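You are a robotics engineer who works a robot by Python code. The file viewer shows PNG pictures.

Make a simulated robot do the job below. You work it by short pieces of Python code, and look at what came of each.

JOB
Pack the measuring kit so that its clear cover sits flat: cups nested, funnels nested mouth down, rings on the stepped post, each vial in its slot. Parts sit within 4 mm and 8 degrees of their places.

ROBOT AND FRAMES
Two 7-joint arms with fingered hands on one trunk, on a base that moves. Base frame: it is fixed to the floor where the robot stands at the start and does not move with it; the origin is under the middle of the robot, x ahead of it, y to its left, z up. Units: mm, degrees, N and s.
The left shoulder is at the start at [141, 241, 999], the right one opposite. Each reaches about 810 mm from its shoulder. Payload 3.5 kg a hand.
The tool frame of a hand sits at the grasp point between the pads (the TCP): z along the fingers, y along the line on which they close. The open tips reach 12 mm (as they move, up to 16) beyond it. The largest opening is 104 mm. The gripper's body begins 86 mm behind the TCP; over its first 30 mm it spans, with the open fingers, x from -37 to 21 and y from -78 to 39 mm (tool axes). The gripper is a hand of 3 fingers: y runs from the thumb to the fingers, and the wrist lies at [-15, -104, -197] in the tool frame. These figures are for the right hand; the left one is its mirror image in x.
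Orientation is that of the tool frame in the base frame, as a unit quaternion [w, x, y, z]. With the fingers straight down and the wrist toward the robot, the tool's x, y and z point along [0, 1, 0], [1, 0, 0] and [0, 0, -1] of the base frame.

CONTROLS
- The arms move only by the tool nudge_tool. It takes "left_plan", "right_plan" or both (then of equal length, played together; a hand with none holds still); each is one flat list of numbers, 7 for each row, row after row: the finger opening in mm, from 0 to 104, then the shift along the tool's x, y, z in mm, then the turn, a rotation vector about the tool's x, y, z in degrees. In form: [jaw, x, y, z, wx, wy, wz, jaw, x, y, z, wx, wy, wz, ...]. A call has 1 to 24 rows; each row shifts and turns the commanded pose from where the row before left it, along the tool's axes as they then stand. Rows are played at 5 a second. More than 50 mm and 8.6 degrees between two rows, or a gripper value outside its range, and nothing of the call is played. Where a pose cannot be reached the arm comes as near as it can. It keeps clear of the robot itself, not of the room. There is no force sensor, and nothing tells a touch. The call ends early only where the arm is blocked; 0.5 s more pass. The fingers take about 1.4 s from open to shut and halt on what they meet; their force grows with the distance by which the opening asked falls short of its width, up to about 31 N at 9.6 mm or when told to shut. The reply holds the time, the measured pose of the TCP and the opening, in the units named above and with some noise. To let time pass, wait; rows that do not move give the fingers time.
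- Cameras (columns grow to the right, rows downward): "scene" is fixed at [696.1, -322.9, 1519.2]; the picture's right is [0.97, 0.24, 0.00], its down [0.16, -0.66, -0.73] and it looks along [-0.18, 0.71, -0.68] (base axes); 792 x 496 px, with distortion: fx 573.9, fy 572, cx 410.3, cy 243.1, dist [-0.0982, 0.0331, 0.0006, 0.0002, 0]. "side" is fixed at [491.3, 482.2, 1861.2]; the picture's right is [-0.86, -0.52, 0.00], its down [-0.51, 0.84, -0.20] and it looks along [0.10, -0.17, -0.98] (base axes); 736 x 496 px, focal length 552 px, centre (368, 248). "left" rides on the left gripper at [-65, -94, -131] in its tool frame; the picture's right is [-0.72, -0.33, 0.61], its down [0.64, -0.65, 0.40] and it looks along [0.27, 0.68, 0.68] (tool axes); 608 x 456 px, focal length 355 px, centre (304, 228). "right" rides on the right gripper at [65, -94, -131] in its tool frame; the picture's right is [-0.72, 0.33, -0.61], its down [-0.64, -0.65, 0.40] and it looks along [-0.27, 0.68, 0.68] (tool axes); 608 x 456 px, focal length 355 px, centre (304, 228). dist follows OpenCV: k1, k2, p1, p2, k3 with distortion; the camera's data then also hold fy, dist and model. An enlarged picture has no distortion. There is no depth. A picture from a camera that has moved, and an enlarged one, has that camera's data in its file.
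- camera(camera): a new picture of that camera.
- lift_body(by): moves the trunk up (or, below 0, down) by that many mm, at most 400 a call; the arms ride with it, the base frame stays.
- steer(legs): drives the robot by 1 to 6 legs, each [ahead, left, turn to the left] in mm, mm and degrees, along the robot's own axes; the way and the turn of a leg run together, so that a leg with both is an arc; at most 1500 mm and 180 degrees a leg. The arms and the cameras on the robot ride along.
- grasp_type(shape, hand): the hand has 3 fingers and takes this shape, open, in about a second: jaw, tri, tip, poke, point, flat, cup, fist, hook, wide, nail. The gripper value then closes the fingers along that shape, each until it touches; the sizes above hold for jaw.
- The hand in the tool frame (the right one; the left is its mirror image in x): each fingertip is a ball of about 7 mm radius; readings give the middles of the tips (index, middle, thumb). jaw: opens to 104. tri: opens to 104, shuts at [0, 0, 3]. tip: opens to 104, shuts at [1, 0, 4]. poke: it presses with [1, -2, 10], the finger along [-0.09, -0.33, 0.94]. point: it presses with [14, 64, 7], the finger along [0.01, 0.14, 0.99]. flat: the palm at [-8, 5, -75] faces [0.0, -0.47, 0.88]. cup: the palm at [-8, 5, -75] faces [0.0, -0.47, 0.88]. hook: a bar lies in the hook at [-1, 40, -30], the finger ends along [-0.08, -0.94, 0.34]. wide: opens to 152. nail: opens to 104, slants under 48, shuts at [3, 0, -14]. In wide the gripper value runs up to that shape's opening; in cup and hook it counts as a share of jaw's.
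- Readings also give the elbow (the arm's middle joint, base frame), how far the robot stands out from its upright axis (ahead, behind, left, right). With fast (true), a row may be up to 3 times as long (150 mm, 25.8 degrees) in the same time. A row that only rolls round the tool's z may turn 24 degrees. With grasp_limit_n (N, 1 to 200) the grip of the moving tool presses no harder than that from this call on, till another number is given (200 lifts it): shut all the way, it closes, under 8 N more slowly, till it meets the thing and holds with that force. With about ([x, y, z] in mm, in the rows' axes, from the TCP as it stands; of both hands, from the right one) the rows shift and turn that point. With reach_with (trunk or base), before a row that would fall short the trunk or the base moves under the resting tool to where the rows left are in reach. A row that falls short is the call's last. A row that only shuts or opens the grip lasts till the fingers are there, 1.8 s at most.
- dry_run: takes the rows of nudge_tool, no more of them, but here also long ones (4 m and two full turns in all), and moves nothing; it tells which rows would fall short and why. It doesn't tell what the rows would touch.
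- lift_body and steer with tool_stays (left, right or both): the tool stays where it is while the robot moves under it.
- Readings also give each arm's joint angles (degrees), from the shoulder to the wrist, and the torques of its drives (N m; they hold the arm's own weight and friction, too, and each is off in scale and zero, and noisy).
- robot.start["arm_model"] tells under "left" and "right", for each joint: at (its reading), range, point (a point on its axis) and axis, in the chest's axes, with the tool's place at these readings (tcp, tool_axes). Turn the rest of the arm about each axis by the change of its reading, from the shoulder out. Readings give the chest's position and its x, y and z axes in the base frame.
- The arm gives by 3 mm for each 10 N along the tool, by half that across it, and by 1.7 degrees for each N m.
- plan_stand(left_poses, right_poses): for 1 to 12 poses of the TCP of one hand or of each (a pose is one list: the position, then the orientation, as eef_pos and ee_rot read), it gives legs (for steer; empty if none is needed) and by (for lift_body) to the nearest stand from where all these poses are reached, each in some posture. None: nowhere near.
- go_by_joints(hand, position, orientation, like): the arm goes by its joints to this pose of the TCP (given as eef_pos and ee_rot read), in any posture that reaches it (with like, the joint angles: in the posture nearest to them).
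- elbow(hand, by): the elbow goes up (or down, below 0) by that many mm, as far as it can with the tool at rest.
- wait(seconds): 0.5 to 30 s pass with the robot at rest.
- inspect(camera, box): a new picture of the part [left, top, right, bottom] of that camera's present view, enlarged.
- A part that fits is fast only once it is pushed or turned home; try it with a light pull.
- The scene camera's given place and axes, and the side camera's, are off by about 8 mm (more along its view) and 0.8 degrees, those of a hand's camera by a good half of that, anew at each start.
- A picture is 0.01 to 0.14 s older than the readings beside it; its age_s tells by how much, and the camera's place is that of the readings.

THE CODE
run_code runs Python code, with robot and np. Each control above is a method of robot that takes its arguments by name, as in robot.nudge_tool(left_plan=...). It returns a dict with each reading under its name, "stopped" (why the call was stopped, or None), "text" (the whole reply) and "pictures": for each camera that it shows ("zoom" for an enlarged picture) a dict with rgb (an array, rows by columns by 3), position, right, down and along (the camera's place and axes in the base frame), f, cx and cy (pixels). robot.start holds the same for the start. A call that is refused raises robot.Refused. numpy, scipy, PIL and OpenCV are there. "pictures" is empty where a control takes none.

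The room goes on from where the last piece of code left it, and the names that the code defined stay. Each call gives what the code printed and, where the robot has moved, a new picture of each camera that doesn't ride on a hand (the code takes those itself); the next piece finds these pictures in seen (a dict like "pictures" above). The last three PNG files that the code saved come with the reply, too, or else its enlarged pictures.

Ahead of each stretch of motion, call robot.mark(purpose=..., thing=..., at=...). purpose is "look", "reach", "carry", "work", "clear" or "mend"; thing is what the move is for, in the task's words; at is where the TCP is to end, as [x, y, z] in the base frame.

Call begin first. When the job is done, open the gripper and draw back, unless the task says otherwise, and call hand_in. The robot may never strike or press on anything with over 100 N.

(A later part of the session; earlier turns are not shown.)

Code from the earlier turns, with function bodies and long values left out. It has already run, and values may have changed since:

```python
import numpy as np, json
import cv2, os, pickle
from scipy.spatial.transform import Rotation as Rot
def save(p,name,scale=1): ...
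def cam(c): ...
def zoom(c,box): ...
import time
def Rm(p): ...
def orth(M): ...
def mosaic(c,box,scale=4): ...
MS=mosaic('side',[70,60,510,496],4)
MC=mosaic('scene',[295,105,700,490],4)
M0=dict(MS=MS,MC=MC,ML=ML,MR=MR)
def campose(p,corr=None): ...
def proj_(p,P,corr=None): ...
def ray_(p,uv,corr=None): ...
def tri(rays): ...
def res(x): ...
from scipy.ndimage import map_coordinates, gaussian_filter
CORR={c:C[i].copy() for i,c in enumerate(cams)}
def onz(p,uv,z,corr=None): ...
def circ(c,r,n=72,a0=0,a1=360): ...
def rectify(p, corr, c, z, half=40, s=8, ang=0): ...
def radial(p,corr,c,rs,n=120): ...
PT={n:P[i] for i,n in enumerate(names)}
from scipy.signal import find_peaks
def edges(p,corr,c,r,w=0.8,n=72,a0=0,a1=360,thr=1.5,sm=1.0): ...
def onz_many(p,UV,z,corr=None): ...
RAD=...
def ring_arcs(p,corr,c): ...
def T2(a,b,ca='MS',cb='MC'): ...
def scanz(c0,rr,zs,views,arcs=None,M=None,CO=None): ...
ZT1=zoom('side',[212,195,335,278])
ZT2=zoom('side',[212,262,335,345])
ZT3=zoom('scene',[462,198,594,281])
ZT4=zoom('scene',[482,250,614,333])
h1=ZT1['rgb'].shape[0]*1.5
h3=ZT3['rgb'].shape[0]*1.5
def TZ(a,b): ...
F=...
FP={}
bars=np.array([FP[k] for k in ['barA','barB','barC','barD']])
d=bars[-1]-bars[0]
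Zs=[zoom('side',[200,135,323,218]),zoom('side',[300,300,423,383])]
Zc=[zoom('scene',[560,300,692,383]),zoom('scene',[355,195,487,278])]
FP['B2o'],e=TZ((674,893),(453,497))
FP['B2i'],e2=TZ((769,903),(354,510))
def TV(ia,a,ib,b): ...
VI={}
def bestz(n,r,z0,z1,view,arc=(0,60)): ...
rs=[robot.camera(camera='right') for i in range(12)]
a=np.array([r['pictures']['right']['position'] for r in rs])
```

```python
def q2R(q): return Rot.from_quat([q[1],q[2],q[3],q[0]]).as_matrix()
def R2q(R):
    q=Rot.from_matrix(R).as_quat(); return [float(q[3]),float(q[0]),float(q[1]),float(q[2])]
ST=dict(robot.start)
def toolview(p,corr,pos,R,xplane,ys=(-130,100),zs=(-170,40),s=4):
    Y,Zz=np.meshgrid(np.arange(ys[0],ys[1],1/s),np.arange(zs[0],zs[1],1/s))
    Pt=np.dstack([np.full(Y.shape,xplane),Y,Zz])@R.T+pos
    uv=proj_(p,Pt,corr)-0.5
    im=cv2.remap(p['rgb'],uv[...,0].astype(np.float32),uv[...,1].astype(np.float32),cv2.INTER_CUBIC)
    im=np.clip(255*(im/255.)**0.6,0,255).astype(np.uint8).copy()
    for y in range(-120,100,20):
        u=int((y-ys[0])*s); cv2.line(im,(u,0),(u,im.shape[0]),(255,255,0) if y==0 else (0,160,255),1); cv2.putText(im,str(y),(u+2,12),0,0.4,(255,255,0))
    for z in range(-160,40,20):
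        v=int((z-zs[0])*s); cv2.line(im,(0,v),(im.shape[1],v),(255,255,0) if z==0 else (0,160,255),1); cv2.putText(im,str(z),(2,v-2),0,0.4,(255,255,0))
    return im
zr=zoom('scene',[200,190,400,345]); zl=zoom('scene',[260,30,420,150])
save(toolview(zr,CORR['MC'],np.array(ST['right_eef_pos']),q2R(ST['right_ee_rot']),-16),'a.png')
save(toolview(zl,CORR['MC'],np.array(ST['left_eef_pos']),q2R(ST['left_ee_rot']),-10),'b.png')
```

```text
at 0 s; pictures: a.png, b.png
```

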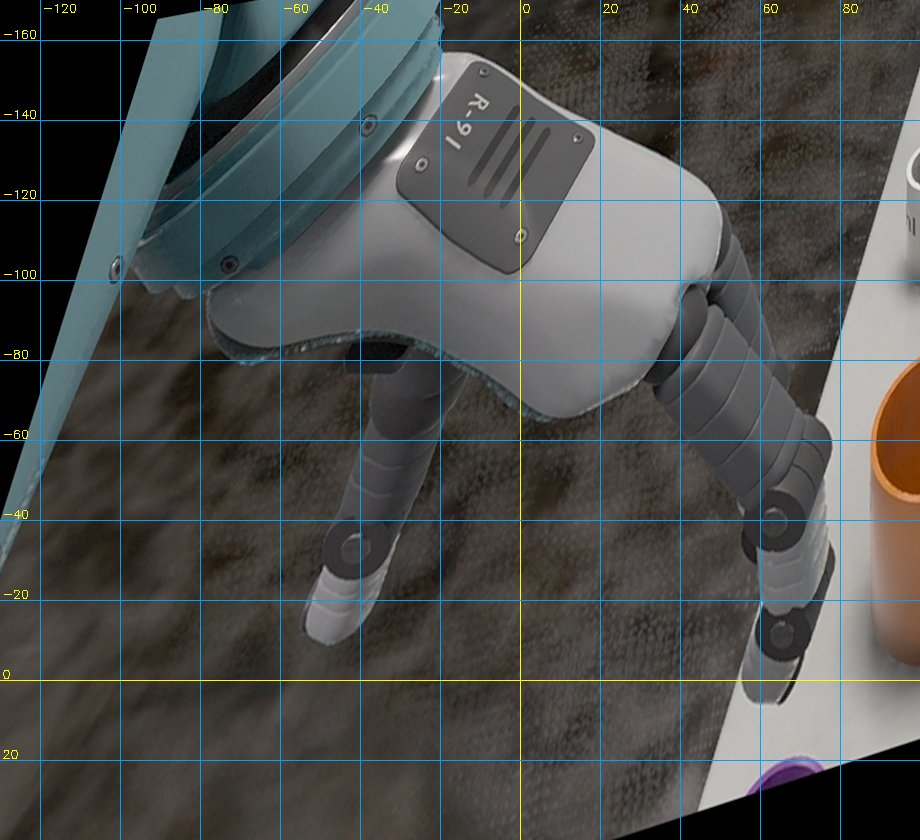

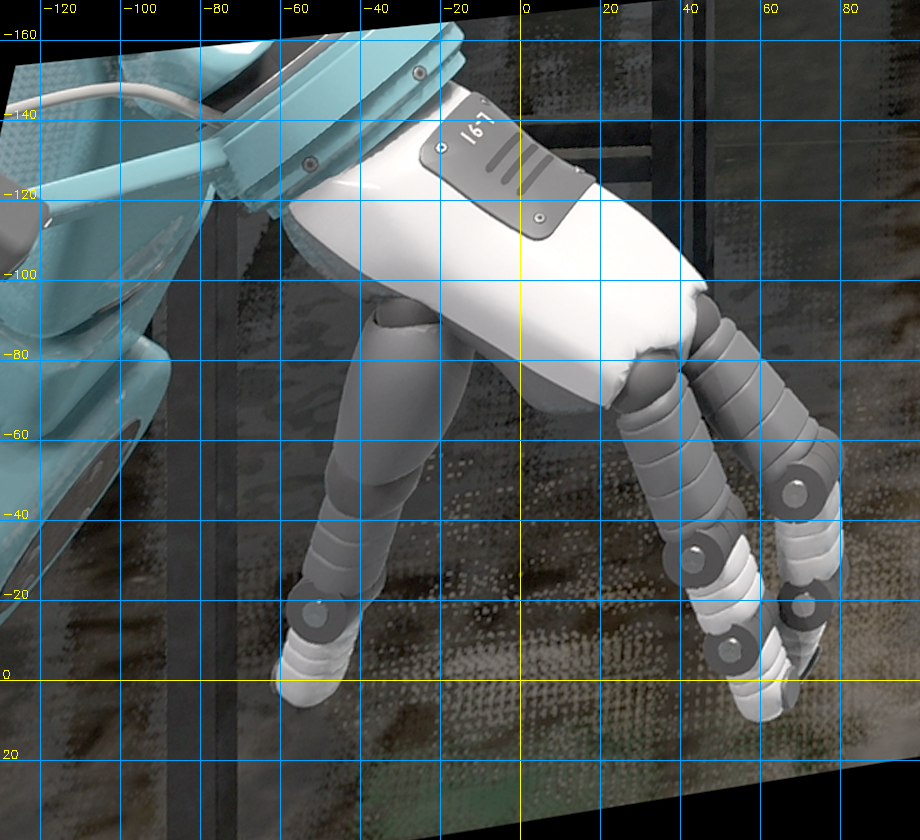

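```python
AM=robot.start['arm_model']
def yawR(yaw,tilt=0,roll=0):
    # fingers down; tool y points to heading yaw; tilt>0 leans the top of the hand back toward the wrist side; roll about tool y
    R0=np.array([[0,1,0],[1,0,0],[0,0,-1.]]).T
    return Rot.from_euler('z',yaw,degrees=True).as_matrix()@R0@Rot.from_euler('x',-tilt,degrees=True).as_matrix()@Rot.from_euler('y',roll,degrees=True).as_matrix()
print(yawR(0,10))
def rotm(ax,a):
    x,y,z=ax; c=np.cos(a); s=np.sin(a); C_=1-c
    return np.array([[c+x*x*C_,x*y*C_-z*s,x*z*C_+y*s],[y*x*C_+z*s,c+y*y*C_,y*z*C_-x*s],[z*x*C_-y*s,z*y*C_+x*s,c+z*z*C_]])
_A={h:dict(at=np.array(AM[h]['at']),pt=np.array(AM[h]['point']),ax=np.array(AM[h]['axis'])/np.linalg.norm(AM[h]['axis'],axis=1)[:,None],tcp=np.array(AM[h]['tcp']),R=orth(np.array(AM[h]['tool_axes']).T),rg=np.array(AM[h]['range'])) for h in AM}
def fk(h,q):
    a=_A[h]; R=np.eye(3); t=np.zeros(3); pts=[]; axs=[]
    for i in range(7):
        p=R@a['pt'][i]+t; ax=R@a['ax'][i]; pts.append(p); axs.append(ax)
        Ri=rotm(ax,np.radians(q[i]-a['at'][i])); R=Ri@R; t=Ri@(t-p)+p
    return R@a['tcp']+t,R@a['R'],np.array(pts),np.array(axs)
def chest(stand):
    Rz=Rot.from_euler('z',stand[2],degrees=True).as_matrix()
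    Rc=np.array(robot.start['chest axes']).T
    return np.array([stand[0],stand[1],0])+Rz@np.array([122.,0,1006]),Rz@orth(Rc)
def ik(h,pos,R,stand,q0,iters=60,wn=0.05):
    tc,Rc=chest(stand); p=Rc.T@(np.array(pos)-tc); Rt=Rc.T@R; q=np.array(q0,float); rg=_A[h]['rg']; mid=rg.mean(1); half=(rg[:,1]-rg[:,0])/2
    for it in range(iters):
        pp,RR,pts,axs=fk(h,q)
        e=np.r_[(p-pp)/200,Rot.from_matrix(Rt@RR.T).as_rotvec()]
        J=np.vstack([np.cross(axs,pp-pts).T/200,axs.T])
        Jp=J.T@np.linalg.inv(J@J.T+1e-3*np.eye(6))
        u=(q-mid)/half; g=-(u**5)*wn*4
        dq=Jp@e+(np.eye(7)-Jp@J)@g
        m=np.abs(dq).max()
        if m>0.3: dq*=0.3/m
        q=np.clip(q+np.degrees(dq),rg[:,0],rg[:,1])
    pp,RR,pts,axs=fk(h,q)
    err=np.linalg.norm(p-pp)+200*np.linalg.norm(Rot.from_matrix(Rt@RR.T).as_rotvec())
    return q,err,np.minimum(q-rg[:,0],rg[:,1]-q),pts@Rc.T+tc
QN={'left':np.array([60,50,30,80,90,-60,40.]),'right':np.array([60,50,-30,80,-90,60,-40.])}
def rep(name,h,pos,yaw,stand,tilt=0,roll=0):
    q,err,m,pts=ik(h,pos,yawR(yaw,tilt,roll),stand,QN[h])
    print(f'{name:10s}{h[0]} yaw{yaw:5.0f} err{err:6.1f} margin{m.min():4.0f}(j{m.argmin()+1}) q',np.round(q),'elbow',np.round(pts[3]))
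for stand in [(50,400,3.8)]:
    for a in [('red','left',(783,680,865),0),('ringL','left',(722,503,950),-15),('orange','right',(510,230,860),35),('orangeUp','right',(510,230,950),35),('ringR','right',(722,503,950),35),('ringRlow','right',(722,503,890),35),('yellow','right',(604,221,857),25),('green','right',(756,102,853),5),('purple','right',(492,132,849),20),('white','right',(469,341,845),60),('whiteup','right',(469,341,930),60),('f1','left',(497,421,845),-55),('f2','right',(562,138,850),20),('f3','right',(548,340,850),40),('cone','right',(755,432,930),25),('coneL','left',(755,432,930),-15),('r5','right',(855,163,815),0),('r4','left',(498,544,815),-30),('post','right',(789,361,890),20),('postL','left',(789,361,890),-25),('postL','left',(789,361,830),-25)]:
        rep(*a,stand)
print()
for stand in [(175,400,3.8)]:
    for a in [('r2','left',(900,473,815),-50),('r2','right',(900,473,815),50),('r1','left',(873,618,815),-15),('yv','right',(895,322,815),3),('gv','right',(873,236,815),82.6),('gv','left',(873,236,815),-97),('rv','left',(523,468,815),-85),('rv','right',(523,468,815),95),('slotB','left',(698,398,825),25),('slotB','right',(698,398,825),25),('slotC','right',(664,472,825),25),('slotA','right',(730,331,825),25),('cover','left',(590,690,890),-84),('coverup','left',(590,690,990),-84),('coverT','left',(736,422,990),25),('coverT','left',(736,422,900),25)]:
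        rep(*a,stand)
```

```text
[[ 0.    0.98  0.17]
 [ 1.    0.    0.  ]
 [ 0.    0.17 -0.98]]
red       l yaw    0 err   0.0 margin  38(j6) q [103.  32. -63.  69.  57. -77.  29.] elbow [435. 803. 978.]
ringL     l yaw  -15 err   0.0 margin  35(j6) q [119.  20. -76.  79.  72. -80.  39.] elbow [ 456.  747. 1054.]
orange    r yaw   35 err   1.2 margin   0(j4) q [ 101.   72.  -64.  144. -103.   74. -137.] elbow [ 345. -100.  992.]
orangeUp  r yaw   35 err   0.0 margin   8(j4) q [ 118.   67.  -62.  136.  -86.   84. -139.] elbow [ 363.  -88. 1033.]
ringR     r yaw   35 err   0.1 margin  21(j7) q [ 126.    3.  -87.   60.  -95.   68. -151.] elbow [ 494.  203. 1087.]
ringRlow  r yaw   35 err   0.0 margin  26(j7) q [ 122.    5.  -92.   66.  -99.   63. -146.] elbow [ 502.  192. 1061.]
yellow    r yaw   25 err   0.0 margin  18(j4) q [ 110.   64.  -78.  126. -108.   72. -136.] elbow [ 382.  -78. 1005.]
green     r yaw    5 err   0.0 margin  25(j7) q [ 115.   57.  -87.   88. -107.   65. -147.] elbow [ 409.  -55. 1017.]
purple    r yaw   20 err  42.8 margin   0(j4) q [  45.  111.  -20.  144. -100.   48. -136.] elbow [ 208. -116. 1100.]
white     r yaw   60 err 146.2 margin   0(j4) q [  59.    8.  -21.  144. -126.  115.  172.] elbow [419. 152. 784.]
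whiteup   r yaw   60 err 187.4 margin   0(j7) q [ 94.  30. -38. 135. -95. 103. 172.] elbow [480.  50. 945.]
f1        l yaw  -55 err   0.0 margin  17(j4) q [106.  29. -76. 127.  70. -73.  41.] elbow [443. 789. 985.]
f2        r yaw   20 err   0.0 margin  10(j4) q [  84.   82.  -51.  134. -105.   72. -143.] elbow [ 293. -121.  987.]
f3        r yaw   40 err   0.0 margin  12(j4) q [ 116.   47.  -85.  132. -110.   70. -127.] elbow [ 445.  -16. 1024.]
cone      r yaw   25 err   0.0 margin  28(j7) q [ 125.   12.  -90.   65.  -98.   68. -144.] elbow [ 498.  156. 1079.]
coneL     l yaw  -15 err   0.0 margin  28(j2) q [117.   5. -75.  60.  66. -78.  37.] elbow [ 474.  667. 1044.]
r5        r yaw    0 err   0.1 margin  23(j7) q [ 113.   31.  -95.   53. -104.   56. -149.] elbow [ 487.   55. 1014.]
r4        l yaw  -30 err   0.1 margin   2(j4) q [ 98.  51. -74. 142.  60. -79.  56.] elbow [367. 881. 963.]
post      r yaw   20 err   0.0 margin  26(j7) q [ 121.   20.  -92.   66. -101.   64. -146.] elbow [ 499.  115. 1056.]
postL     l yaw  -25 err   0.4 margin   5(j2) q [115. -18. -68.  21.  67. -66.  10.] elbow [ 458.  550. 1037.]
postL     l yaw  -25 err   0.1 margin   9(j2) q [108. -14. -71.  30.  62. -62.  15.] elbow [467. 570. 998.]

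r2        l yaw  -50 err   0.0 margin  30(j2) q [ 99.   7. -59.  49.  74. -69. -19.] elbow [598. 683. 958.]
r2        r yaw   50 err   0.1 margin   0(j7) q [  98.   -1.  -54.   46. -120.   69.  172.] elbow [627. 218. 953.]
r1        l yaw  -15 err   0.0 margin  42(j6) q [ 94.  33. -61.  82.  58. -73.  24.] elbow [550. 808. 938.]
yv        r yaw    3 err   0.0 margin  48(j3) q [ 117.   26.  -99.   81. -115.   66. -117.] elbow [ 620.   81. 1030.]
gv        r yaw   83 err   0.0 margin  35(j6) q [103.  32. -71.  53. -72.  80. 120.] elbow [609.  50. 977.]
gv        l yaw  -97 err 150.2 margin   6(j2) q [100. -17. -51.  24.  74. -77. -59.] elbow [587. 557. 970.]
rv        l yaw  -85 err   0.1 margin   2(j4) q [ 91.  41. -68. 142.  83. -71.  10.] elbow [524. 841. 931.]
rv        r yaw   95 err  37.3 margin   0(j7) q [  60.   -0.  -45.  131. -121.  111.  172.] elbow [541. 205. 783.]
slotB     l yaw   25 err   0.0 margin  21(j6) q [ 128.   -0. -103.  102.   74.  -94.  122.] elbow [ 589.  639. 1089.]
slotB     r yaw   25 err   0.0 margin  21(j4) q [ 120.   30.  -95.  123. -119.   75. -102.] elbow [ 611.   61. 1043.]
slotC     r yaw   25 err   0.0 margin  26(j4) q [ 124.   14.  -98.  118. -118.   76.  -91.] elbow [ 625.  143. 1069.]
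slotA     r yaw   25 err   0.0 margin  21(j4) q [ 115.   43.  -91.  123. -118.   72. -116.] elbow [ 582.   -0. 1020.]
cover     l yaw  -84 err   0.0 margin  24(j4) q [ 82.  73. -40. 120. 120. -86. -39.] elbow [384. 939. 970.]
coverup   l yaw  -84 err   0.0 margin  20(j6) q [111.  68. -52. 110. 129. -95. -32.] elbow [ 415.  929. 1019.]
coverT    l yaw   25 err   0.0 margin  17(j6) q [144.   4. -94.  86.  88. -98. 100.] elbow [ 551.  658. 1168.]
coverT    l yaw   25 err   0.0 margin  21(j6) q [135.   5. -99.  95.  80. -94. 109.] elbow [ 575.  664. 1124.]
at 0 s; pictures: none, as the robot has not moved
```

```python
def rotb(ax,a):
    ax=np.broadcast_to(ax,(len(a),3)); return Rot.from_rotvec(ax*a[:,None]).as_matrix()
def wrap(a): return (a+180)%360-180
def sub1(ax,u,v):
    up=u-np.sum(u*ax,-1,keepdims=True)*ax; vp=v-np.sum(v*ax,-1,keepdims=True)*ax
    return np.arctan2(np.sum(np.cross(up,vp)*ax,-1),np.sum(up*vp,-1))
def three(w1,w2,w3,R):
    # R = rot(w1,a) rot(w2,b) rot(w3,c): both branches
    v=R@w3; out=[]; d=w1@w2; cr=np.cross(w1,w2)
    al=(d*(w2@w3)-v@w1)/(d*d-1); be=(d*(v@w1)-w2@w3)/(d*d-1)
    g2=(1-al**2-be**2-2*al*be*d)/(cr@cr); g=np.sqrt(np.clip(g2,0,None))
    for sg in (1,-1):
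        z=al[:,None]*w1+be[:,None]*w2+(sg*g)[:,None]*cr
        b=sub1(w2,np.broadcast_to(w3,z.shape),z); a=sub1(w1,z,v)
        M=np.transpose(rotb(w1,a)@rotb(w2,b),(0,2,1))@R
        u=np.cross(w3,w2); c=sub1(w3,np.broadcast_to(u,z.shape),M@u)
        out.append(np.degrees(np.stack([a,b,c],-1)))
    return out
def ik_all(h,p,Rt,nsw=48):
    # p (N,3), Rt (N,3,3) in the chest's axes -> q (N,K,7), ok
    a=_A[h]; S=a['pt'][1]; W0=a['pt'][5]; E0=a['pt'][3]; N=len(p)
    Rall=Rt@a['R'].T; W=p+Rall@(W0-a['tcp'])
    d=np.linalg.norm(W-S,axis=1)
    q4s=np.linspace(2,150,300); Wq=E0+rotb(a['ax'][3],np.radians(q4s-a['at'][3]))@(W0-E0); dq=np.linalg.norm(Wq-S,axis=1)
    i0=dq.argmax(); q4=np.interp(d,dq[i0:][::-1],q4s[i0:][::-1]); ok=(d<dq.max())&(d>dq[-1])
    R4=rotb(a['ax'][3],np.radians(q4-a['at'][3])); u=E0+R4@(W0-E0)-S; u/=np.linalg.norm(u,axis=1)[:,None]; v=(W-S)/d[:,None]
    cr=np.cross(u,v); ang=np.arctan2(np.linalg.norm(cr,axis=1),np.sum(u*v,1)); Rb=rotb(cr/np.linalg.norm(cr,axis=1)[:,None],ang)
    Q=[];EL=[]
    for sw in np.linspace(0,2*np.pi,nsw,endpoint=False):
        Rs=rotb(v,np.full(N,sw))@Rb; Rw=np.transpose(Rs@R4,(0,2,1))@Rall; el=S+Rs@(E0-S)
        ws=three(*a['ax'][4:7],Rw)
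        for s3 in three(*a['ax'][0:3],Rs):
            for w3 in ws:
                q=np.c_[s3,q4-a['at'][3],w3]+a['at']; mid=a['rg'].mean(1); Q.append(wrap(q-mid)+mid); EL.append(el)
    Q=np.stack(Q,1); EL=np.stack(EL,1)
    m=np.minimum(Q-a['rg'][:,0],a['rg'][:,1]-Q); m[~ok]=-99
    return Q,m,EL,W,d,dq.max()
def best(h,pos,Rs,stand,branch=True):
    tc,Rc=chest(stand); p=(np.array(pos,float)-tc)@Rc; Rt=Rc.T@np.array(Rs)
    Q,m,EL,W,d,dm=ik_all(h,p,Rt)
    mm=m.copy(); mm[...,3]=np.minimum((144-Q[...,3])*1.5,(dm-d)[:,None]*0.8); mm=np.minimum(mm.min(-1),np.where(m.min(-1)<-90,-99,99))
    sg=1 if h=='left' else -1
    if branch: mm=np.where(Q[...,5]*sg<0,mm,-99)
    ELb=EL@Rc.T+tc; mm=np.minimum(mm,(ELb[...,2]-900)/2)
    k=mm.argmax(1); i=np.arange(len(p))
    return mm[i,k],Q[i,k],ELb[i,k],d,dm
m,q,el,d,dm=best('right',[ST['right_eef_pos']],[q2R(ST['right_ee_rot'])],(0,0,0)); print(m,q,el,d,dm, fk('right',q[0])[0])
t0=time.time()
gx=np.arange(260,861,20); gy=np.arange(-560,321,20); gyaw=np.arange(-60,136,15); gz=[820,940]
G=np.array(np.meshgrid(gx,gy,gz,gyaw,indexing='ij')).reshape(4,-1).T
RS=np.array([yawR(y) for y in gyaw])[np.searchsorted(gyaw,G[:,3])]
MM=np.concatenate([best('right',G[i:i+4000,:3],RS[i:i+4000],(0,0,0))[0] for i in range(0,len(G),4000)]).reshape(len(gx),len(gy),2,len(gyaw))
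print(time.time()-t0)
B=MM.min(2)
print('best margin over yaw (right hand), rows x, cols y',gy[::2])
for i in range(0,len(gx),2): print(gx[i],' '.join(f'{max(-9,B[i,j].max()):3.0f}' for j in range(0,len(gy),2)))
for i in range(0,len(gx),2): print(gx[i],' '.join(f'{gyaw[B[i,j].argmax()]:3.0f}' for j in range(0,len(gy),2)))
```

```text
[17.91] [[148.43   5.61 -82.65  97.97 -87.31  97.09 -87.39]] [[ 375.33 -241.65 1190.94]] [424.29] 582.77085199696 [318.88  50.9  143.04]
25.908453702926636
best margin over yaw (right hand), rows x, cols y [-560 -520 -480 -440 -400 -360 -320 -280 -240 -200 -160 -120  -80  -40    0   40   80  120  160  200  240  280  320]
260  18  18  18  19  19  13   5  -2  -7  -9  -9  -7   5   6  12  21  27  21  16   9   4  -4  -9
300  23  21  22  24  24  21  16  10   6   3   3   5   9  15  22  31  31  25  20  13   6  -1  -9
340  27  27  27  29  30  26  25  22  19  17  17  18  22  27  34  38  33  28  21  14   8   1  -8
380  31  32  32  32  32  32  32  30  27  27  29  32  35  39  41  39  32  28  24  16   9   1  -7
420  36  34  37  37  37  37  37  33  34  31  33  38  38  37  37  37  35  30  23  17  10   1  -8
460  37  38  38  37  41  39  41  36  34  32  37  37  38  38  41  40  36  32  24  16   8  -0  -9
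500  39  40  39  37  39  37  37  35  33  34  35  39  39  37  39  40  36  29  23  15   7  -3  -9
540  39  40  39  37  38  36  33  35  35  36  35  36  39  41  40  40  35  28  20  13   4  -9  -9
580  36  38  38  35  38  34  32  37  35  37  38  37  37  40  42  38  31  26  18   9  -2  -9  -9
620  33  34  33  35  34  35  33  35  39  36  39  39  39  39  37  36  28  20  14   3  -9  -9  -9
660  34  31  36  34  35  35  37  35  38  39  39  38  40  39  36  29  24  16   5  -9  -9  -9  -9
700  21  35  35  37  35  37  37  37  37  40  39  39  38  36  31  24  16   5  -9  -9  -9  -9  -9
740  -9   8  21  31  38  37  36  40  39  39  38  39  35  28  20   8  -9  -9  -9  -9  -9  -9  -9
780  -9  -9  -9   1   9  16  21  24  25  23  21  16   9   1  -9  -9  -9  -9  -9  -9  -9  -9  -9
820  -9  -9  -9  -9  -9  -9  -9  -9  -9  -9  -9  -9  -9  -9  -9  -9  -9  -9  -9  -9  -9  -9  -9
860  -9  -9  -9  -9  -9  -9  -9  -9  -9  -9  -9  -9  -9  -9  -9  -9  -9  -9  -9  -9  -9  -9  -9
260  60  60  45  60  90 120 135 135 135 -60 -60 135 -60 -60 135 135 135 135  90 105 105 105 105
300  45  60  60  75  90 120 135 135 135 135 135 135 135 135 135 135 135  90  90  90  90  90  90
340  45  45  60  60  75 105 120 135 135 135 135 135 135 135 135 135 135  75  75  90  90  90  90
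380  30  45  45  60  75  90 105 120 120 135 135 135 135 135 135 135 135  75  75  75  75  75  75
420  30  45  45  60  60  75  90 105 105 105 120 120 120 120 135 135 120  60  60  75  75  75  75
460  30  45  45  60  60  75  75  90  90 105 105 105 120 120 120 120  45  60  60  60  60  75  60
500  30 -30  45  60  60  60  75  75  90  90 105 105 105 120 120  45  45  45  60  60  60  60  60
540  30 -30  45 -15  60  60  75  75  90  90 105 105 105 105 105  30  45  45  45  60  60  60 -60
580 -45 -30 -30  45 -15  60   0  75  75  90  15  90 105  30  30  30  30  45  45  45  45 -60 -60
620   0 -30 -30  45 -15  60  60   0  75  75  15  90  90  90  15  30  30  30  45  45 -60 -60 -60
660 -45 -45 -30 -30  45 -15  60   0   0  75  75  15  15  15  15  15  30  30  30 -60 -60 -60 -60
700 -45 -45 -45 -30 -30 -15 -15 -15 -15   0   0   0   0  15  15  15  30  30 -60 -60 -60 -60 -60
740 -60 -30 -30 -30 -30 -30 -15 -15 -15 -15 -15   0   0   0  15  15 -60 -60 -60 -60 -60 -60 -60
780 -60 -60 -60 -30 -15 -15 -15 -15 -15 -15   0   0   0  15 -60 -60 -60 -60 -60 -60 -60 -60 -60
820 -60 -60 -60 -60 -60 -60 -60 -60 -60 -60 -60 -60 -60 -60 -60 -60 -60 -60 -60 -60 -60 -60 -60
860 -60 -60 -60 -60 -60 -60 -60 -60 -60 -60 -60 -60 -60 -60 -60 -60 -60 -60 -60 -60 -60 -60 -60
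at 0 s; pictures: none, as the robot has not moved
```

```python
from scipy.interpolate import RegularGridInterpolator
t0=time.time()
gx=np.arange(240,861,20); gy=np.arange(-340,681,30); gyaw=np.arange(-135,61,15); gz=[820,940]
G=np.array(np.meshgrid(gx,gy,gz,gyaw,indexing='ij')).reshape(4,-1).T
RS=np.array([yawR(y) for y in gyaw])[np.searchsorted(gyaw,G[:,3])]
ML_=np.concatenate([best('left',G[i:i+4000,:3],RS[i:i+4000],(0,0,0))[0] for i in range(0,len(G),4000)]).reshape(len(gx),len(gy),2,len(gyaw))
ML_=np.maximum(ML_,-20)
MI=RegularGridInterpolator((gx,gy,gz,gyaw),ML_,bounds_error=False,fill_value=-20)
print(time.time()-t0)
anyy=np.arange(-80,31,10)
J1=dict(red=(783,680,anyy),orange=(510,230,anyy),yellow=(604,221,anyy),green=(756,102,anyy),purple=(492,132,anyy),white=(469,341,anyy),ring=(722,503,anyy),
 f1=(497,421,anyy),f2=(562,138,anyy),f3=(548,340,anyy),f4=(721,186,anyy),cone=(755,432,np.arange(-30,31,10)))
J2=dict(r5=(855,163,anyy),r4=(498,544,anyy),r3=(649,99,anyy),r2=(900,473,np.arange(-60,-29,10)),r1=(873,618,anyy),post=(789,361,np.arange(-30,31,10)))
J3=dict(yv=(898,322,[3]),gv=(873,236,[-90]),rv=(523,468,[-85]),sA=(730,331,[25]),sB=(698,398,[25]),sC=(664,472,[25]),cov=(590,690,[-84]),covT=(736,422,[25]))
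def evals(J,stands):
    stands=np.array(stands,float); out=[];yy=[]
    for n,(x,y,ys) in J.items():
        a=np.radians(stands[:,2]); dx=x-stands[:,0]; dy=y-stands[:,1]
        X=np.cos(a)*dx+np.sin(a)*dy; Y=-np.sin(a)*dx+np.cos(a)*dy
        v=np.array([np.minimum(*[MI(np.c_[X,Y,np.full(len(X),z),yw-stands[:,2]]) for z in (820,940)]) for yw in ys])
        out.append(v.max(0)); yy.append(np.array(ys)[v.argmax(0)])
    return np.array(out).T,np.array(yy).T
SS=np.array(np.meshgrid(np.arange(-60,221,10),np.arange(-50,500,10),np.arange(-25,26,5),indexing='ij')).reshape(3,-1).T
def search(J,k=4):
    v,yy=evals(J,SS); o=np.argsort(-v.min(1))[:k]
    for i in o: print(SS[i],round(v[i].min()),{n:(round(v[i,j]),int(yy[i,j])) for j,n in enumerate(J)})
    print()
search(J1); search(J2); search(J3); search({**J2,**J3}); search({**J1,**{k:J2[k] for k in ['r5','r4','r3','post']}})
```

```text
15.379968881607056
[-10 220 -15] 15 {'red': (16, 30), 'orange': (32, -80), 'yellow': (44, -70), 'green': (17, -20), 'purple': (40, -80), 'white': (15, -80), 'ring': (40, -30), 'f1': (31, -80), 'f2': (46, -80), 'f3': (39, -80), 'f4': (45, -40), 'cone': (42, -30)}
[ 10 200 -10] 14 {'red': (16, 30), 'orange': (31, -80), 'yellow': (45, -60), 'green': (20, -20), 'purple': (38, -80), 'white': (14, -80), 'ring': (41, -30), 'f1': (30, -80), 'f2': (46, -80), 'f3': (39, -80), 'f4': (45, -40), 'cone': (43, -30)}
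[ 50 170   0] 14 {'red': (16, 30), 'orange': (31, -80), 'yellow': (46, -70), 'green': (17, -30), 'purple': (38, -80), 'white': (14, -80), 'ring': (43, -20), 'f1': (30, -80), 'f2': (45, -70), 'f3': (40, -80), 'f4': (40, -40), 'cone': (45, -30)}
[ 30 180  -5] 14 {'red': (14, 30), 'orange': (30, -80), 'yellow': (45, -70), 'green': (21, -20), 'purple': (37, -80), 'white': (14, -80), 'ring': (42, -20), 'f1': (31, -80), 'f2': (46, -80), 'f3': (41, -80), 'f4': (45, -50), 'cone': (44, -20)}

[220 100  10] 27 {'r5': (34, -40), 'r4': (27, -60), 'r3': (41, -80), 'r2': (27, -30), 'r1': (39, 30), 'post': (43, -30)}
[200 110   5] 26 {'r5': (39, -40), 'r4': (26, -60), 'r3': (42, -80), 'r2': (29, -30), 'r1': (40, 20), 'post': (44, -30)}
[200 100   5] 26 {'r5': (41, -40), 'r4': (26, -60), 'r3': (42, -80), 'r2': (26, -30), 'r1': (39, 20), 'post': (44, -30)}
[210 100   5] 26 {'r5': (42, -40), 'r4': (26, -60), 'r3': (40, -80), 'r2': (34, -30), 'r1': (41, 20), 'post': (43, -30)}

[120 160 -20] 5 {'yv': (36, 3), 'gv': (6, -90), 'rv': (17, -85), 'sA': (21, 25), 'sB': (10, 25), 'sC': (5, 25), 'cov': (7, -84), 'covT': (24, 25)}
[220  80   5] 5 {'yv': (40, 3), 'gv': (13, -90), 'rv': (21, -85), 'sA': (19, 25), 'sB': (9, 25), 'sC': (5, 25), 'cov': (6, -84), 'covT': (23, 25)}
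[140 140 -15] 5 {'yv': (36, 3), 'gv': (10, -90), 'rv': (21, -85), 'sA': (20, 25), 'sB': (9, 25), 'sC': (5, 25), 'cov': (7, -84), 'covT': (23, 25)}
[180 100  -5] 5 {'yv': (38, 3), 'gv': (15, -90), 'rv': (21, -85), 'sA': (18, 25), 'sB': (8, 25), 'sC': (5, 25), 'cov': (5, -84), 'covT': (22, 25)}

[220  80   5] 5 {'r5': (45, -40), 'r4': (24, -60), 'r3': (33, -80), 'r2': (33, -30), 'r1': (41, 20), 'post': (43, -30), 'yv': (40, 3), 'gv': (13, -90), 'rv': (21, -85), 'sA': (19, 25), 'sB': (9, 25), 'sC': (5, 25), 'cov': (6, -84), 'covT': (23, 25)}
[140 140 -15] 5 {'r5': (45, -60), 'r4': (15, -80), 'r3': (34, -80), 'r2': (34, -30), 'r1': (39, 20), 'post': (41, -30), 'yv': (36, 3), 'gv': (10, -90), 'rv': (21, -85), 'sA': (20, 25), 'sB': (9, 25), 'sC': (5, 25), 'cov': (7, -84), 'covT': (23, 25)}
[180 100  -5] 5 {'r5': (46, -50), 'r4': (19, -70), 'r3': (32, -80), 'r2': (33, -30), 'r1': (37, 20), 'post': (39, -30), 'yv': (38, 3), 'gv': (15, -90), 'rv': (21, -85), 'sA': (18, 25), 'sB': (8, 25), 'sC': (5, 25), 'cov': (5, -84), 'covT': (22, 25)}
[200  90   0] 5 {'r5': (46, -60), 'r4': (21, -70), 'r3': (33, -80), 'r2': (36, -30), 'r1': (39, 20), 'post': (42, -30), 'yv': (39, 3), 'gv': (14, -90), 'rv': (21, -85), 'sA': (19, 25), 'sB': (9, 25), 'sC': (5, 25), 'cov': (5, -84), 'covT': (23, 25)}

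[ 70 100  -5] 10 {'red': (11, 30), 'orange': (14, -80), 'yellow': (42, -80), 'green': (45, -50), 'purple': (13, 30), 'white': (10, -80), 'ring': (39, -20), 'f1': (28, -80), 'f2': (35, -80), 'f3': (34, -80), 'f4': (46, -50), 'cone': (42, -20), 'r5': (20, -10), 'r4': (33, -50), 'r3': (46, -70), 'post': (44, -20)}
[110  80   5] 9 {'red': (10, 30), 'orange': (14, -80), 'yellow': (43, -80), 'green': (36, -40), 'purple': (15, 30), 'white': (9, -80), 'ring': (43, -10), 'f1': (29, -80), 'f2': (37, -80), 'f3': (34, -80), 'f4': (46, -40), 'cone': (44, -20), 'r5': (18, -10), 'r4': (37, -40), 'r3': (45, -60), 'post': (45, -20)}
[90 90  0] 9 {'red': (12, 30), 'orange': (14, -80), 'yellow': (42, -80), 'green': (40, -40), 'purple': (15, 30), 'white': (9, -80), 'ring': (40, -10), 'f1': (29, -80), 'f2': (36, -80), 'f3': (34, -80), 'f4': (46, -60), 'cone': (43, -20), 'r5': (19, 0), 'r4': (35, -40), 'r3': (46, -70), 'post': (45, -30)}
[170  40  15] 9 {'red': (11, 30), 'orange': (10, -80), 'yellow': (42, -80), 'green': (31, -40), 'purple': (9, 30), 'white': (9, -80), 'ring': (43, -10), 'f1': (28, -70), 'f2': (30, -80), 'f3': (33, -80), 'f4': (46, -50), 'cone': (45, -30), 'r5': (23, -20), 'r4': (38, -30), 'r3': (42, -60), 'post': (45, -30)}
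at 0 s; pictures: none, as the robot has not moved
```

```python
def best2(h,pos,Rs,stand,q7sign=0):
    tc,Rc=chest(stand); p=(np.array(pos,float)-tc)@Rc; Rt=Rc.T@np.array(Rs)
    Q,m,EL,W,d,dm=ik_all(h,p,Rt)
    mm=m.copy(); mm[...,3]=np.minimum((144-Q[...,3])*1.5,(dm-d)[:,None]*0.8); mm=np.minimum(mm.min(-1),np.where(m.min(-1)<-90,-99,99))
    sg=1 if h=='left' else -1
    mm=np.where(Q[...,5]*sg<0,mm,-99)
    if q7sign: mm=np.where(Q[...,6]*q7sign>0,mm,-99)
    ELb=EL@Rc.T+tc; mm=np.minimum(mm,(ELb[...,2]-900)/2)
    k=mm.argmax(1); i=np.arange(len(p))
    return mm[i,k],Q[i,k],ELb[i,k]
gyr=-gy[::-1]; gyawr=-gyaw[::-1]
G=np.array(np.meshgrid(gx,gyr,gz,gyawr,indexing='ij')).reshape(4,-1).T
RS=np.array([yawR(y) for y in gyawr])[np.searchsorted(gyawr,G[:,3])]
MR_=np.maximum(np.concatenate([best2('right',G[i:i+4000,:3],RS[i:i+4000],(0,0,0),-1)[0] for i in range(0,len(G),4000)]).reshape(len(gx),len(gyr),2,len(gyawr)),-20)
MIR=RegularGridInterpolator((gx,gyr,gz,gyawr),MR_,bounds_error=False,fill_value=-20)
def ev1(I,x,y,ys,stands):
    a=np.radians(stands[:,2]); dx=x-stands[:,0]; dy=y-stands[:,1]
    X=np.cos(a)*dx+np.sin(a)*dy; Y=-np.sin(a)*dx+np.cos(a)*dy
    v=np.array([np.minimum(*[I(np.c_[X,Y,np.full(len(X),z),yw-stands[:,2]]) for z in (820,940)]) for yw in ys])
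    return v.max(0),np.array(ys)[v.argmax(0)]
SS=np.array(np.meshgrid(np.arange(-60,221,10),np.arange(100,560,10),np.arange(-20,26,5),indexing='ij')).reshape(3,-1).T.astype(float)
aL=np.arange(-100,31,10); aR=np.arange(-20,101,10); tL=np.arange(-30,41,10); tR=np.arange(-10,61,10)
ring=(722,503,aL,aR); cone=(755,432,tL,tR); post=(789,361,tL,tR)
JJ=dict(red=((783,680,aL,aR),ring),orange=((510,230,aL,aR),ring),yellow=((604,221,aL,aR),ring),green=((756,102,aL,aR),ring),purple=((492,132,aL,aR),ring),white=((469,341,aL,aR),ring),
f1=((497,421,aL,aR),cone),f2=((562,138,aL,aR),cone),f3=((548,340,aL,aR),cone),f4=((721,186,aL,aR),cone),
r5=((855,163,aL,aR),post),r4=((498,544,aL,aR),post),r3=((649,99,aL,aR),post),r2=((900,473,[-60,-50,-40],[45,55,65]),post),r1=((873,618,aL,aR),post),
yv=((898,322,[3],[3]),(730,331,[25],[25])),gv=((873,236,[-90],[75]),(664,472,[25],[25])),rv=((523,468,[-85],[95]),(698,398,[25],[25])),cov=((590,690,[-84],[96]),(736,422,[25],[25])))
EV={}
for n,(a,b) in JJ.items():
    o=[]
    for I,k in((MI,2),(MIR,3)):
        v1,y1=ev1(I,a[0],a[1],a[k],SS); v2,y2=ev1(I,b[0],b[1],b[k],SS); o.append((np.minimum(v1,v2),y1,y2))
    EV[n]=o
def search2(ns,k=4):
    V=np.array([np.maximum(EV[n][0][0],EV[n][1][0]) for n in ns]); o=np.argsort(-V.min(0))[:k]
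    for i in o:
        print(SS[i],round(V[:,i].min()),' '.join(f"{n}:{'LR'[j]}{EV[n][j][0][i]:.0f}({EV[n][j][1][i]},{EV[n][j][2][i]})" for n in ns for j in [int(EV[n][1][0][i]>EV[n][0][0][i])]))
    print()
al=list(JJ)
search2(al[:10]); search2(al[:13]); search2(al[10:15]); search2(al[:15]); search2(al[13:]); search2(al[15:]);search2(['r2','r1','yv','rv','cov']);search2(['gv']); search2(['gv','cov'])
```

```text
[  0. 220. -15.] 23 red:L23(30,-30) orange:L39(-100,-30) yellow:L39(-70,-30) green:L24(-20,-30) purple:L39(-100,-30) white:L24(-100,-30) f1:L33(-90,-30) f2:L42(-90,-30) f3:L39(-80,-30) f4:L42(-50,-30)
[ 20. 200. -10.] 23 red:L23(30,-30) orange:L40(-100,-30) yellow:L40(-60,-30) green:L26(-20,-30) purple:L40(-100,-30) white:L23(-100,-30) f1:L32(-90,-30) f2:L43(-70,-30) f3:L38(-80,-30) f4:L43(-50,-30)
[ 20. 210. -10.] 23 red:L26(30,-30) orange:L41(-100,-30) yellow:L41(-70,-30) green:L23(-20,-30) purple:L41(-100,-30) white:L23(-100,-30) f1:L32(-90,-30) f2:L43(-70,-30) f3:L38(-80,-30) f4:L43(-50,-30)
[ 40. 190.  -5.] 23 red:L25(30,-20) orange:L40(-100,-20) yellow:L42(-70,-20) green:L23(-30,-20) purple:L42(-100,-20) white:L23(-100,-20) f1:L32(-90,-20) f2:L44(-80,-20) f3:L38(-80,-20) f4:L44(-50,-20)

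[150. 100.  15.] 17 red:L24(30,-30) orange:L30(-100,-30) yellow:L44(-80,-30) green:L19(-40,-30) purple:L32(-100,-30) white:L18(-100,-30) f1:L28(-90,-30) f2:L40(-90,-30) f3:L34(-90,-30) f4:L37(-40,-30) r5:R17(10,40) r4:L35(-50,-30) r3:L30(-60,-30)
[150. 110.  15.] 17 red:L27(30,-30) orange:L30(-100,-30) yellow:L44(-70,-30) green:L17(-40,-30) purple:L34(-100,-30) white:L17(-100,-30) f1:L29(-90,-30) f2:L38(-80,-30) f3:L35(-90,-30) f4:L35(-40,-30) r5:R20(10,40) r4:L34(-50,-30) r3:L28(-60,-30)
[ 90. 100.   0.] 17 red:L17(30,-20) orange:L26(-100,-20) yellow:L41(-80,-20) green:L39(-40,-20) purple:L27(-100,-20) white:L18(-100,-20) f1:L29(-80,-20) f2:L43(-90,-20) f3:L33(-90,-20) f4:L43(-60,-20) r5:L17(-10,-30) r4:L35(-40,-30) r3:L45(-60,-30)
[ 80. 100.  -5.] 17 red:L17(30,-20) orange:L23(-100,-20) yellow:L40(-80,-20) green:L40(-50,-20) purple:L22(-100,-20) white:L17(-100,-20) f1:L28(-80,-20) f2:L41(-100,-20) f3:L32(-90,-20) f4:L42(-50,-20) r5:L27(-10,-20) r4:L32(-50,-20) r3:L44(-80,-20)

[140. 490. -10.] 25 r5:R34(-20,0) r4:R25(70,0) r3:R32(-10,0) r2:L27(-40,-30) r1:L34(-40,-30)
[150. 480. -10.] 25 r5:R36(-20,0) r4:R25(70,0) r3:R28(-10,0) r2:L37(-40,-30) r1:L37(-40,-30)
[140. 480. -10.] 25 r5:R34(-20,0) r4:R25(70,0) r3:R31(-10,0) r2:L29(-40,-30) r1:L36(-40,-30)
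[160. 470. -10.] 25 r5:R35(-20,0) r4:R25(70,0) r3:R27(0,0) r2:L38(-40,-30) r1:L38(-40,-30)

[130. 380.  -5.] 14 red:L42(-30,-60) orange:L33(-100,-60) yellow:L32(-80,-60) green:R15(-10,40) purple:L14(-90,-60) white:L15(10,-60) f1:R20(70,20) f2:L17(-80,-30) f3:L34(-100,-30) f4:R22(10,20) r5:R29(-20,10) r4:R15(70,10) r3:R24(10,10) r2:L19(-40,-30) r1:L42(-20,-30)
[140. 380.  -5.] 14 red:L42(-30,-60) orange:L32(-100,-60) yellow:L32(-80,-60) green:R16(-10,40) purple:L14(-100,-60) white:L14(10,-60) f1:R19(80,20) f2:L17(-80,-30) f3:L31(-100,-30) f4:R23(10,20) r5:R31(-10,20) r4:R15(80,20) r3:R23(20,20) r2:L26(-40,-30) r1:L42(-20,-30)
[160. 490. -20.] 13 red:L41(-50,-90) orange:L32(-100,-90) yellow:L34(-90,-90) green:R13(-20,40) purple:L13(-100,-90) white:L14(-20,-90) f1:R16(70,20) f2:L17(-90,-30) f3:L25(-100,-30) f4:L26(-70,-30) r5:R18(-20,10) r4:R19(70,10) r3:R24(-10,10) r2:L38(-50,-30) r1:L38(-50,-30)
[140. 460. -15.] 13 red:L42(-30,-70) orange:L32(-100,-70) yellow:L32(-90,-70) green:R13(-20,30) purple:L13(-90,-70) white:L13(-10,-70) f1:R16(70,30) f2:L16(-90,-30) f3:L31(-100,-30) f4:L22(-60,-30) r5:R21(-20,10) r4:R19(70,10) r3:R25(0,10) r2:L41(-40,-30) r1:L41(-30,-30)

[140. 140. -15.] 5 r2:L22(-40,-30) r1:L39(20,-30) yv:L20(3,25) gv:L5(-90,25) rv:L9(-85,25) cov:L7(-84,25)
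[180. 100.  -5.] 5 r2:L21(-40,-30) r1:L37(20,-30) yv:L18(3,25) gv:L5(-90,25) rv:L8(-85,25) cov:L5(-84,25)
[150. 130. -10.] 5 r2:L19(-40,-30) r1:L37(20,-30) yv:L22(3,25) gv:L5(-90,25) rv:L11(-85,25) cov:L7(-84,25)
[160. 120. -10.] 5 r2:L23(-40,-30) r1:L38(20,-30) yv:L19(3,25) gv:L5(-90,25) rv:L9(-85,25) cov:L6(-84,25)

[120. 160. -20.] 5 yv:L21(3,25) gv:L5(-90,25) rv:L10(-85,25) cov:L7(-84,25)
[140. 140. -15.] 5 yv:L20(3,25) gv:L5(-90,25) rv:L9(-85,25) cov:L7(-84,25)
[180. 100.  -5.] 5 yv:L18(3,25) gv:L5(-90,25) rv:L8(-85,25) cov:L5(-84,25)
[150. 130. -10.] 5 yv:L22(3,25) gv:L5(-90,25) rv:L11(-85,25) cov:L7(-84,25)

[220. 300.  10.] 23 r2:L38(-40,-30) r1:L40(-30,-30) yv:R24(3,25) rv:R23(95,25) cov:L24(-84,25)
[210. 310.  10.] 22 r2:L31(-40,-30) r1:L38(-20,-30) yv:R24(3,25) rv:R22(95,25) cov:L25(-84,25)
[220. 290.  10.] 22 r2:L38(-40,-30) r1:L41(-20,-30) yv:R26(3,25) rv:R22(95,25) cov:L24(-84,25)
[220. 270.  15.] 22 r2:L22(-40,-30) r1:L37(-10,-30) yv:R22(3,25) rv:R25(95,25) cov:L24(-84,25)

[130. 100. -20.] 13 gv:L13(-90,25)
[130. 110. -20.] 11 gv:L11(-90,25)
[140. 100. -15.] 11 gv:L11(-90,25)
[140. 100. -20.] 10 gv:L10(-90,25)

[120. 160. -20.] 5 gv:L5(-90,25) cov:L7(-84,25)
[140. 140. -15.] 5 gv:L5(-90,25) cov:L7(-84,25)
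[180. 100.  -5.] 5 gv:L5(-90,25) cov:L5(-84,25)
[150. 130. -10.] 5 gv:L5(-90,25) cov:L7(-84,25)
at 0 s; pictures: none, as the robot has not moved
```

```python
def bestS(h,pos,R,stands):
    P_=[];R_=[];ch=[chest(s) for s in stands]
    p=np.array([(np.array(pos,float)-tc)@Rc for tc,Rc in ch]); Rt=np.array([Rc.T@R for tc,Rc in ch])
    Q,m,EL,W,d,dm=ik_all(h,p,Rt,36)
    mm=m.copy(); mm[...,3]=np.minimum((144-Q[...,3])*1.5,(dm-d)[:,None]*0.8); mm=np.minimum(mm.min(-1),np.where(m.min(-1)<-90,-99,99))
    sg=1 if h=='left' else -1
    mm=np.where(Q[...,5]*sg<0,mm,-99); return mm.max(1),Q[np.arange(len(p)),mm.argmax(1)]
S3=np.array(np.meshgrid(np.arange(60,221,20),np.arange(60,420,20),np.arange(-25,11,5),indexing='ij')).reshape(3,-1).T.astype(float)
PS=dict(yv=((898,322,815),yawR(3)),sA=((730,331,830),yawR(25,15)),gv=((873,236,815),yawR(-92,0,-3)),sC=((664,472,830),yawR(25,20)),sCf=((664,472,830),yawR(-155)),sCfu=((664,472,900),yawR(-155)),
 rv=((523,468,815),yawR(-85)),sB=((698,398,830),yawR(25)),sBf=((698,398,830),yawR(-155)),cov=((590,690,890),yawR(-84)),covu=((590,690,985),yawR(-84)),covT=((736,422,985),yawR(25)),covTf=((736,422,985),yawR(-155)))
print(yawR(-92,0,-3))
VS={k:bestS('left',v[0],v[1],S3) for k,v in PS.items()}
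def s3(ks,k=3):
    V=np.array([VS[n][0] for n in ks]); 
    for i in np.argsort(-V.min(0))[:k]: print(S3[i],{n:round(VS[n][0][i]) for n in VS})
    print()
s3(['gv','sCf','sCfu']); s3(['gv','sC']); s3(['gv','yv']); s3(['yv','sA','gv','sCf','rv','sBf']); s3(['sA','sB','sC','rv','cov','covu','covT']); s3(['yv','sA','sB','rv','cov','covu','covT'])
```

```text
[[ 1.   -0.03 -0.05]
 [-0.03 -1.    0.  ]
 [-0.05  0.   -1.  ]]
[220. 400. -25.] {'yv': 33, 'sA': 15, 'gv': 53, 'sC': -99, 'sCf': 29, 'sCfu': 23, 'rv': -99, 'sB': 3, 'sBf': 30, 'cov': 11, 'covu': 13, 'covT': 11, 'covTf': 13}
[220. 380. -20.] {'yv': 33, 'sA': 17, 'gv': 50, 'sC': -99, 'sCf': 30, 'sCfu': 23, 'rv': -99, 'sB': 5, 'sBf': 29, 'cov': 15, 'covu': 16, 'covT': 7, 'covTf': 12}
[220. 400. -20.] {'yv': 34, 'sA': 18, 'gv': 46, 'sC': -99, 'sCf': 29, 'sCfu': 23, 'rv': -99, 'sB': 11, 'sBf': 31, 'cov': 16, 'covu': 15, 'covT': 7, 'covTf': 13}

[120.  60. -25.] {'yv': 52, 'sA': 3, 'gv': 13, 'sC': 6, 'sCf': 15, 'sCfu': 7, 'rv': 10, 'sB': 18, 'sBf': 15, 'cov': -99, 'covu': -99, 'covT': 28, 'covTf': -13}
[120.  60. -20.] {'yv': 53, 'sA': 7, 'gv': 5, 'sC': 5, 'sCf': 14, 'sCfu': 8, 'rv': 16, 'sB': 20, 'sBf': 15, 'cov': -99, 'covu': -99, 'covT': 30, 'covTf': -16}
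[140.  60. -25.] {'yv': 51, 'sA': -3, 'gv': 29, 'sC': 2, 'sCf': 15, 'sCfu': 11, 'rv': 13, 'sB': 13, 'sBf': 17, 'cov': -99, 'covu': -99, 'covT': 27, 'covTf': -8}

[220. 200.  -5.] {'yv': 43, 'sA': 6, 'gv': 42, 'sC': -99, 'sCf': 24, 'sCfu': 16, 'rv': -9, 'sB': -3, 'sBf': 23, 'cov': 21, 'covu': 12, 'covT': 20, 'covTf': 5}
[220. 180. -10.] {'yv': 42, 'sA': -6, 'gv': 43, 'sC': -99, 'sCf': 23, 'sCfu': 15, 'rv': -4, 'sB': -99, 'sBf': 24, 'cov': 19, 'covu': 8, 'covT': 21, 'covTf': 6}
[220. 160. -10.] {'yv': 43, 'sA': -9, 'gv': 42, 'sC': -99, 'sCf': 22, 'sCfu': 15, 'rv': 1, 'sB': -99, 'sBf': 23, 'cov': 16, 'covu': 8, 'covT': 21, 'covTf': 4}

[120. 200. -20.] {'yv': 46, 'sA': 11, 'gv': 11, 'sC': -99, 'sCf': 19, 'sCfu': 12, 'rv': 14, 'sB': 10, 'sBf': 18, 'cov': 16, 'covu': 7, 'covT': 28, 'covTf': -2}
[140. 180. -15.] {'yv': 44, 'sA': 10, 'gv': 14, 'sC': -99, 'sCf': 20, 'sCfu': 13, 'rv': 13, 'sB': 8, 'sBf': 19, 'cov': 16, 'covu': 7, 'covT': 25, 'covTf': -2}
[200. 140.   0.] {'yv': 47, 'sA': 10, 'gv': 16, 'sC': -99, 'sCf': 19, 'sCfu': 12, 'rv': 11, 'sB': 8, 'sBf': 18, 'cov': 16, 'covu': 8, 'covT': 23, 'covTf': -2}

[ 60. 340.  -5.] {'yv': -99, 'sA': 25, 'gv': -99, 'sC': 22, 'sCf': 14, 'sCfu': 6, 'rv': 24, 'sB': 31, 'sBf': -99, 'cov': 31, 'covu': 22, 'covT': 25, 'covTf': -99}
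[ 60. 360.  -5.] {'yv': -99, 'sA': 24, 'gv': -99, 'sC': 22, 'sCf': 13, 'sCfu': 7, 'rv': 25, 'sB': 32, 'sBf': -99, 'cov': 30, 'covu': 23, 'covT': 25, 'covTf': -99}
[ 60. 320.   0.] {'yv': -99, 'sA': 23, 'gv': -99, 'sC': 24, 'sCf': 9, 'sCfu': -1, 'rv': 32, 'sB': 33, 'sBf': -99, 'cov': 30, 'covu': 22, 'covT': 28, 'covTf': -99}

[120. 240.   0.] {'yv': 24, 'sA': 27, 'gv': -99, 'sC': 7, 'sCf': 17, 'sCfu': 10, 'rv': 16, 'sB': 31, 'sBf': 13, 'cov': 25, 'covu': 17, 'covT': 22, 'covTf': -99}
[140. 220.   5.] {'yv': 25, 'sA': 27, 'gv': -99, 'sC': 7, 'sCf': 16, 'sCfu': 10, 'rv': 18, 'sB': 34, 'sBf': 13, 'cov': 24, 'covu': 16, 'covT': 25, 'covTf': -99}
[140. 240.   5.] {'yv': 20, 'sA': 28, 'gv': -99, 'sC': 8, 'sCf': 18, 'sCfu': 10, 'rv': 16, 'sB': 33, 'sBf': 14, 'cov': 25, 'covu': 16, 'covT': 25, 'covTf': -99}
at 0 s; pictures: none, as the robot has not moved
```

```python
LOG=[]
def upd(r):
    global ST
    for k,v in r.items():
        if k not in('pictures',): ST[k]=v
    LOG.append({k:v for k,v in r.items() if k!='pictures'})
    return r
def show(h='left'):
    R=q2R(ST[h+'_ee_rot']); 
    print(h,'t',ST['clock'],'pos',ST[h+'_eef_pos'],'yaw',round(np.degrees(np.arctan2(R[1,1],R[0,1])),1),'z',np.round(R[:,2],3),'w',ST[h+'_gripper_width'],'q',ST[h+'_joint angles'],'stopped',ST['stopped'])
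robot.mark(purpose='reach',thing='red cup (largest)',at=[783,680,855])
r=upd(robot.steer(legs=[[32,192,-5]]))
print(r['text']); print(r['pictures'].keys())
for k,p in r['pictures'].items(): print(k,{a:b for a,b in p.items() if a!='rgb'})
p=cam('left'); print({a:b for a,b in p.items() if a!='rgb'}); save(p,'a.png',1.5)
```

```text
clock: 1.8
left_eef_pos: [466.3, 564.7, 1040.4]
left_ee_rot: [-0.001, 0.737, 0.676, 0.0]
left_gripper_width: 103.7
left_shape: jaw
left_fingertips: [[-6.2, 58.1, 3.8], [11.0, 59.4, 3.8], [-0.1, -60.0, 1.9]]
left_joint angles: [38.5, 89.3, 40.2, 121.2, 101.1, -108.9, 32.7]
left_joint torques: [3.2, 9.91, 3.45, -1.62, -0.36, 0.55, 0.01]
left_elbow: [246.0, 718.8, 1021.4]
right_eef_pos: [514.3, 200.1, 1032.0]
right_ee_rot: [0.0, 0.737, 0.676, 0.0]
right_gripper_width: 103.9
right_shape: jaw
right_fingertips: [[6.3, 57.7, 3.2], [-11.1, 59.0, 4.1], [-0.1, -59.0, 1.9]]
right_joint angles: [132.8, 1.3, -66.1, 98.2, -101.8, 114.8, -88.7]
right_joint torques: [10.34, 2.07, 5.6, -1.41, -0.46, -0.08, 0.13]
right_elbow: [434.6, -67.1, 1128.5]
trunk travel left (down, up): [-100.0, 654.0]
robot x, y, heading: [40.2, 187.1, -5.1]
stands out: [546.0, 240.0, 606.0, 303.0]
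chest position: [162.7, 178.3, 1005.6]
chest axes: [[0.9372, -0.0793, -0.3397], [0.0842, 0.9964, -0.0002], [0.3385, -0.0284, 0.9405]]
dict_keys([])
{'position': array([ 366.5,  507.2, 1172.3]), 'right': array([-0.39, -0.69, -0.61]), 'down': array([-0.6 ,  0.69, -0.4 ]), 'along': array([ 0.7 ,  0.21, -0.68]), 'f': 354.6, 'cx': 304.0, 'cy': 228.0, 'age_s': 0.11}
at 2 s; pictures: scene, side, a.png
```

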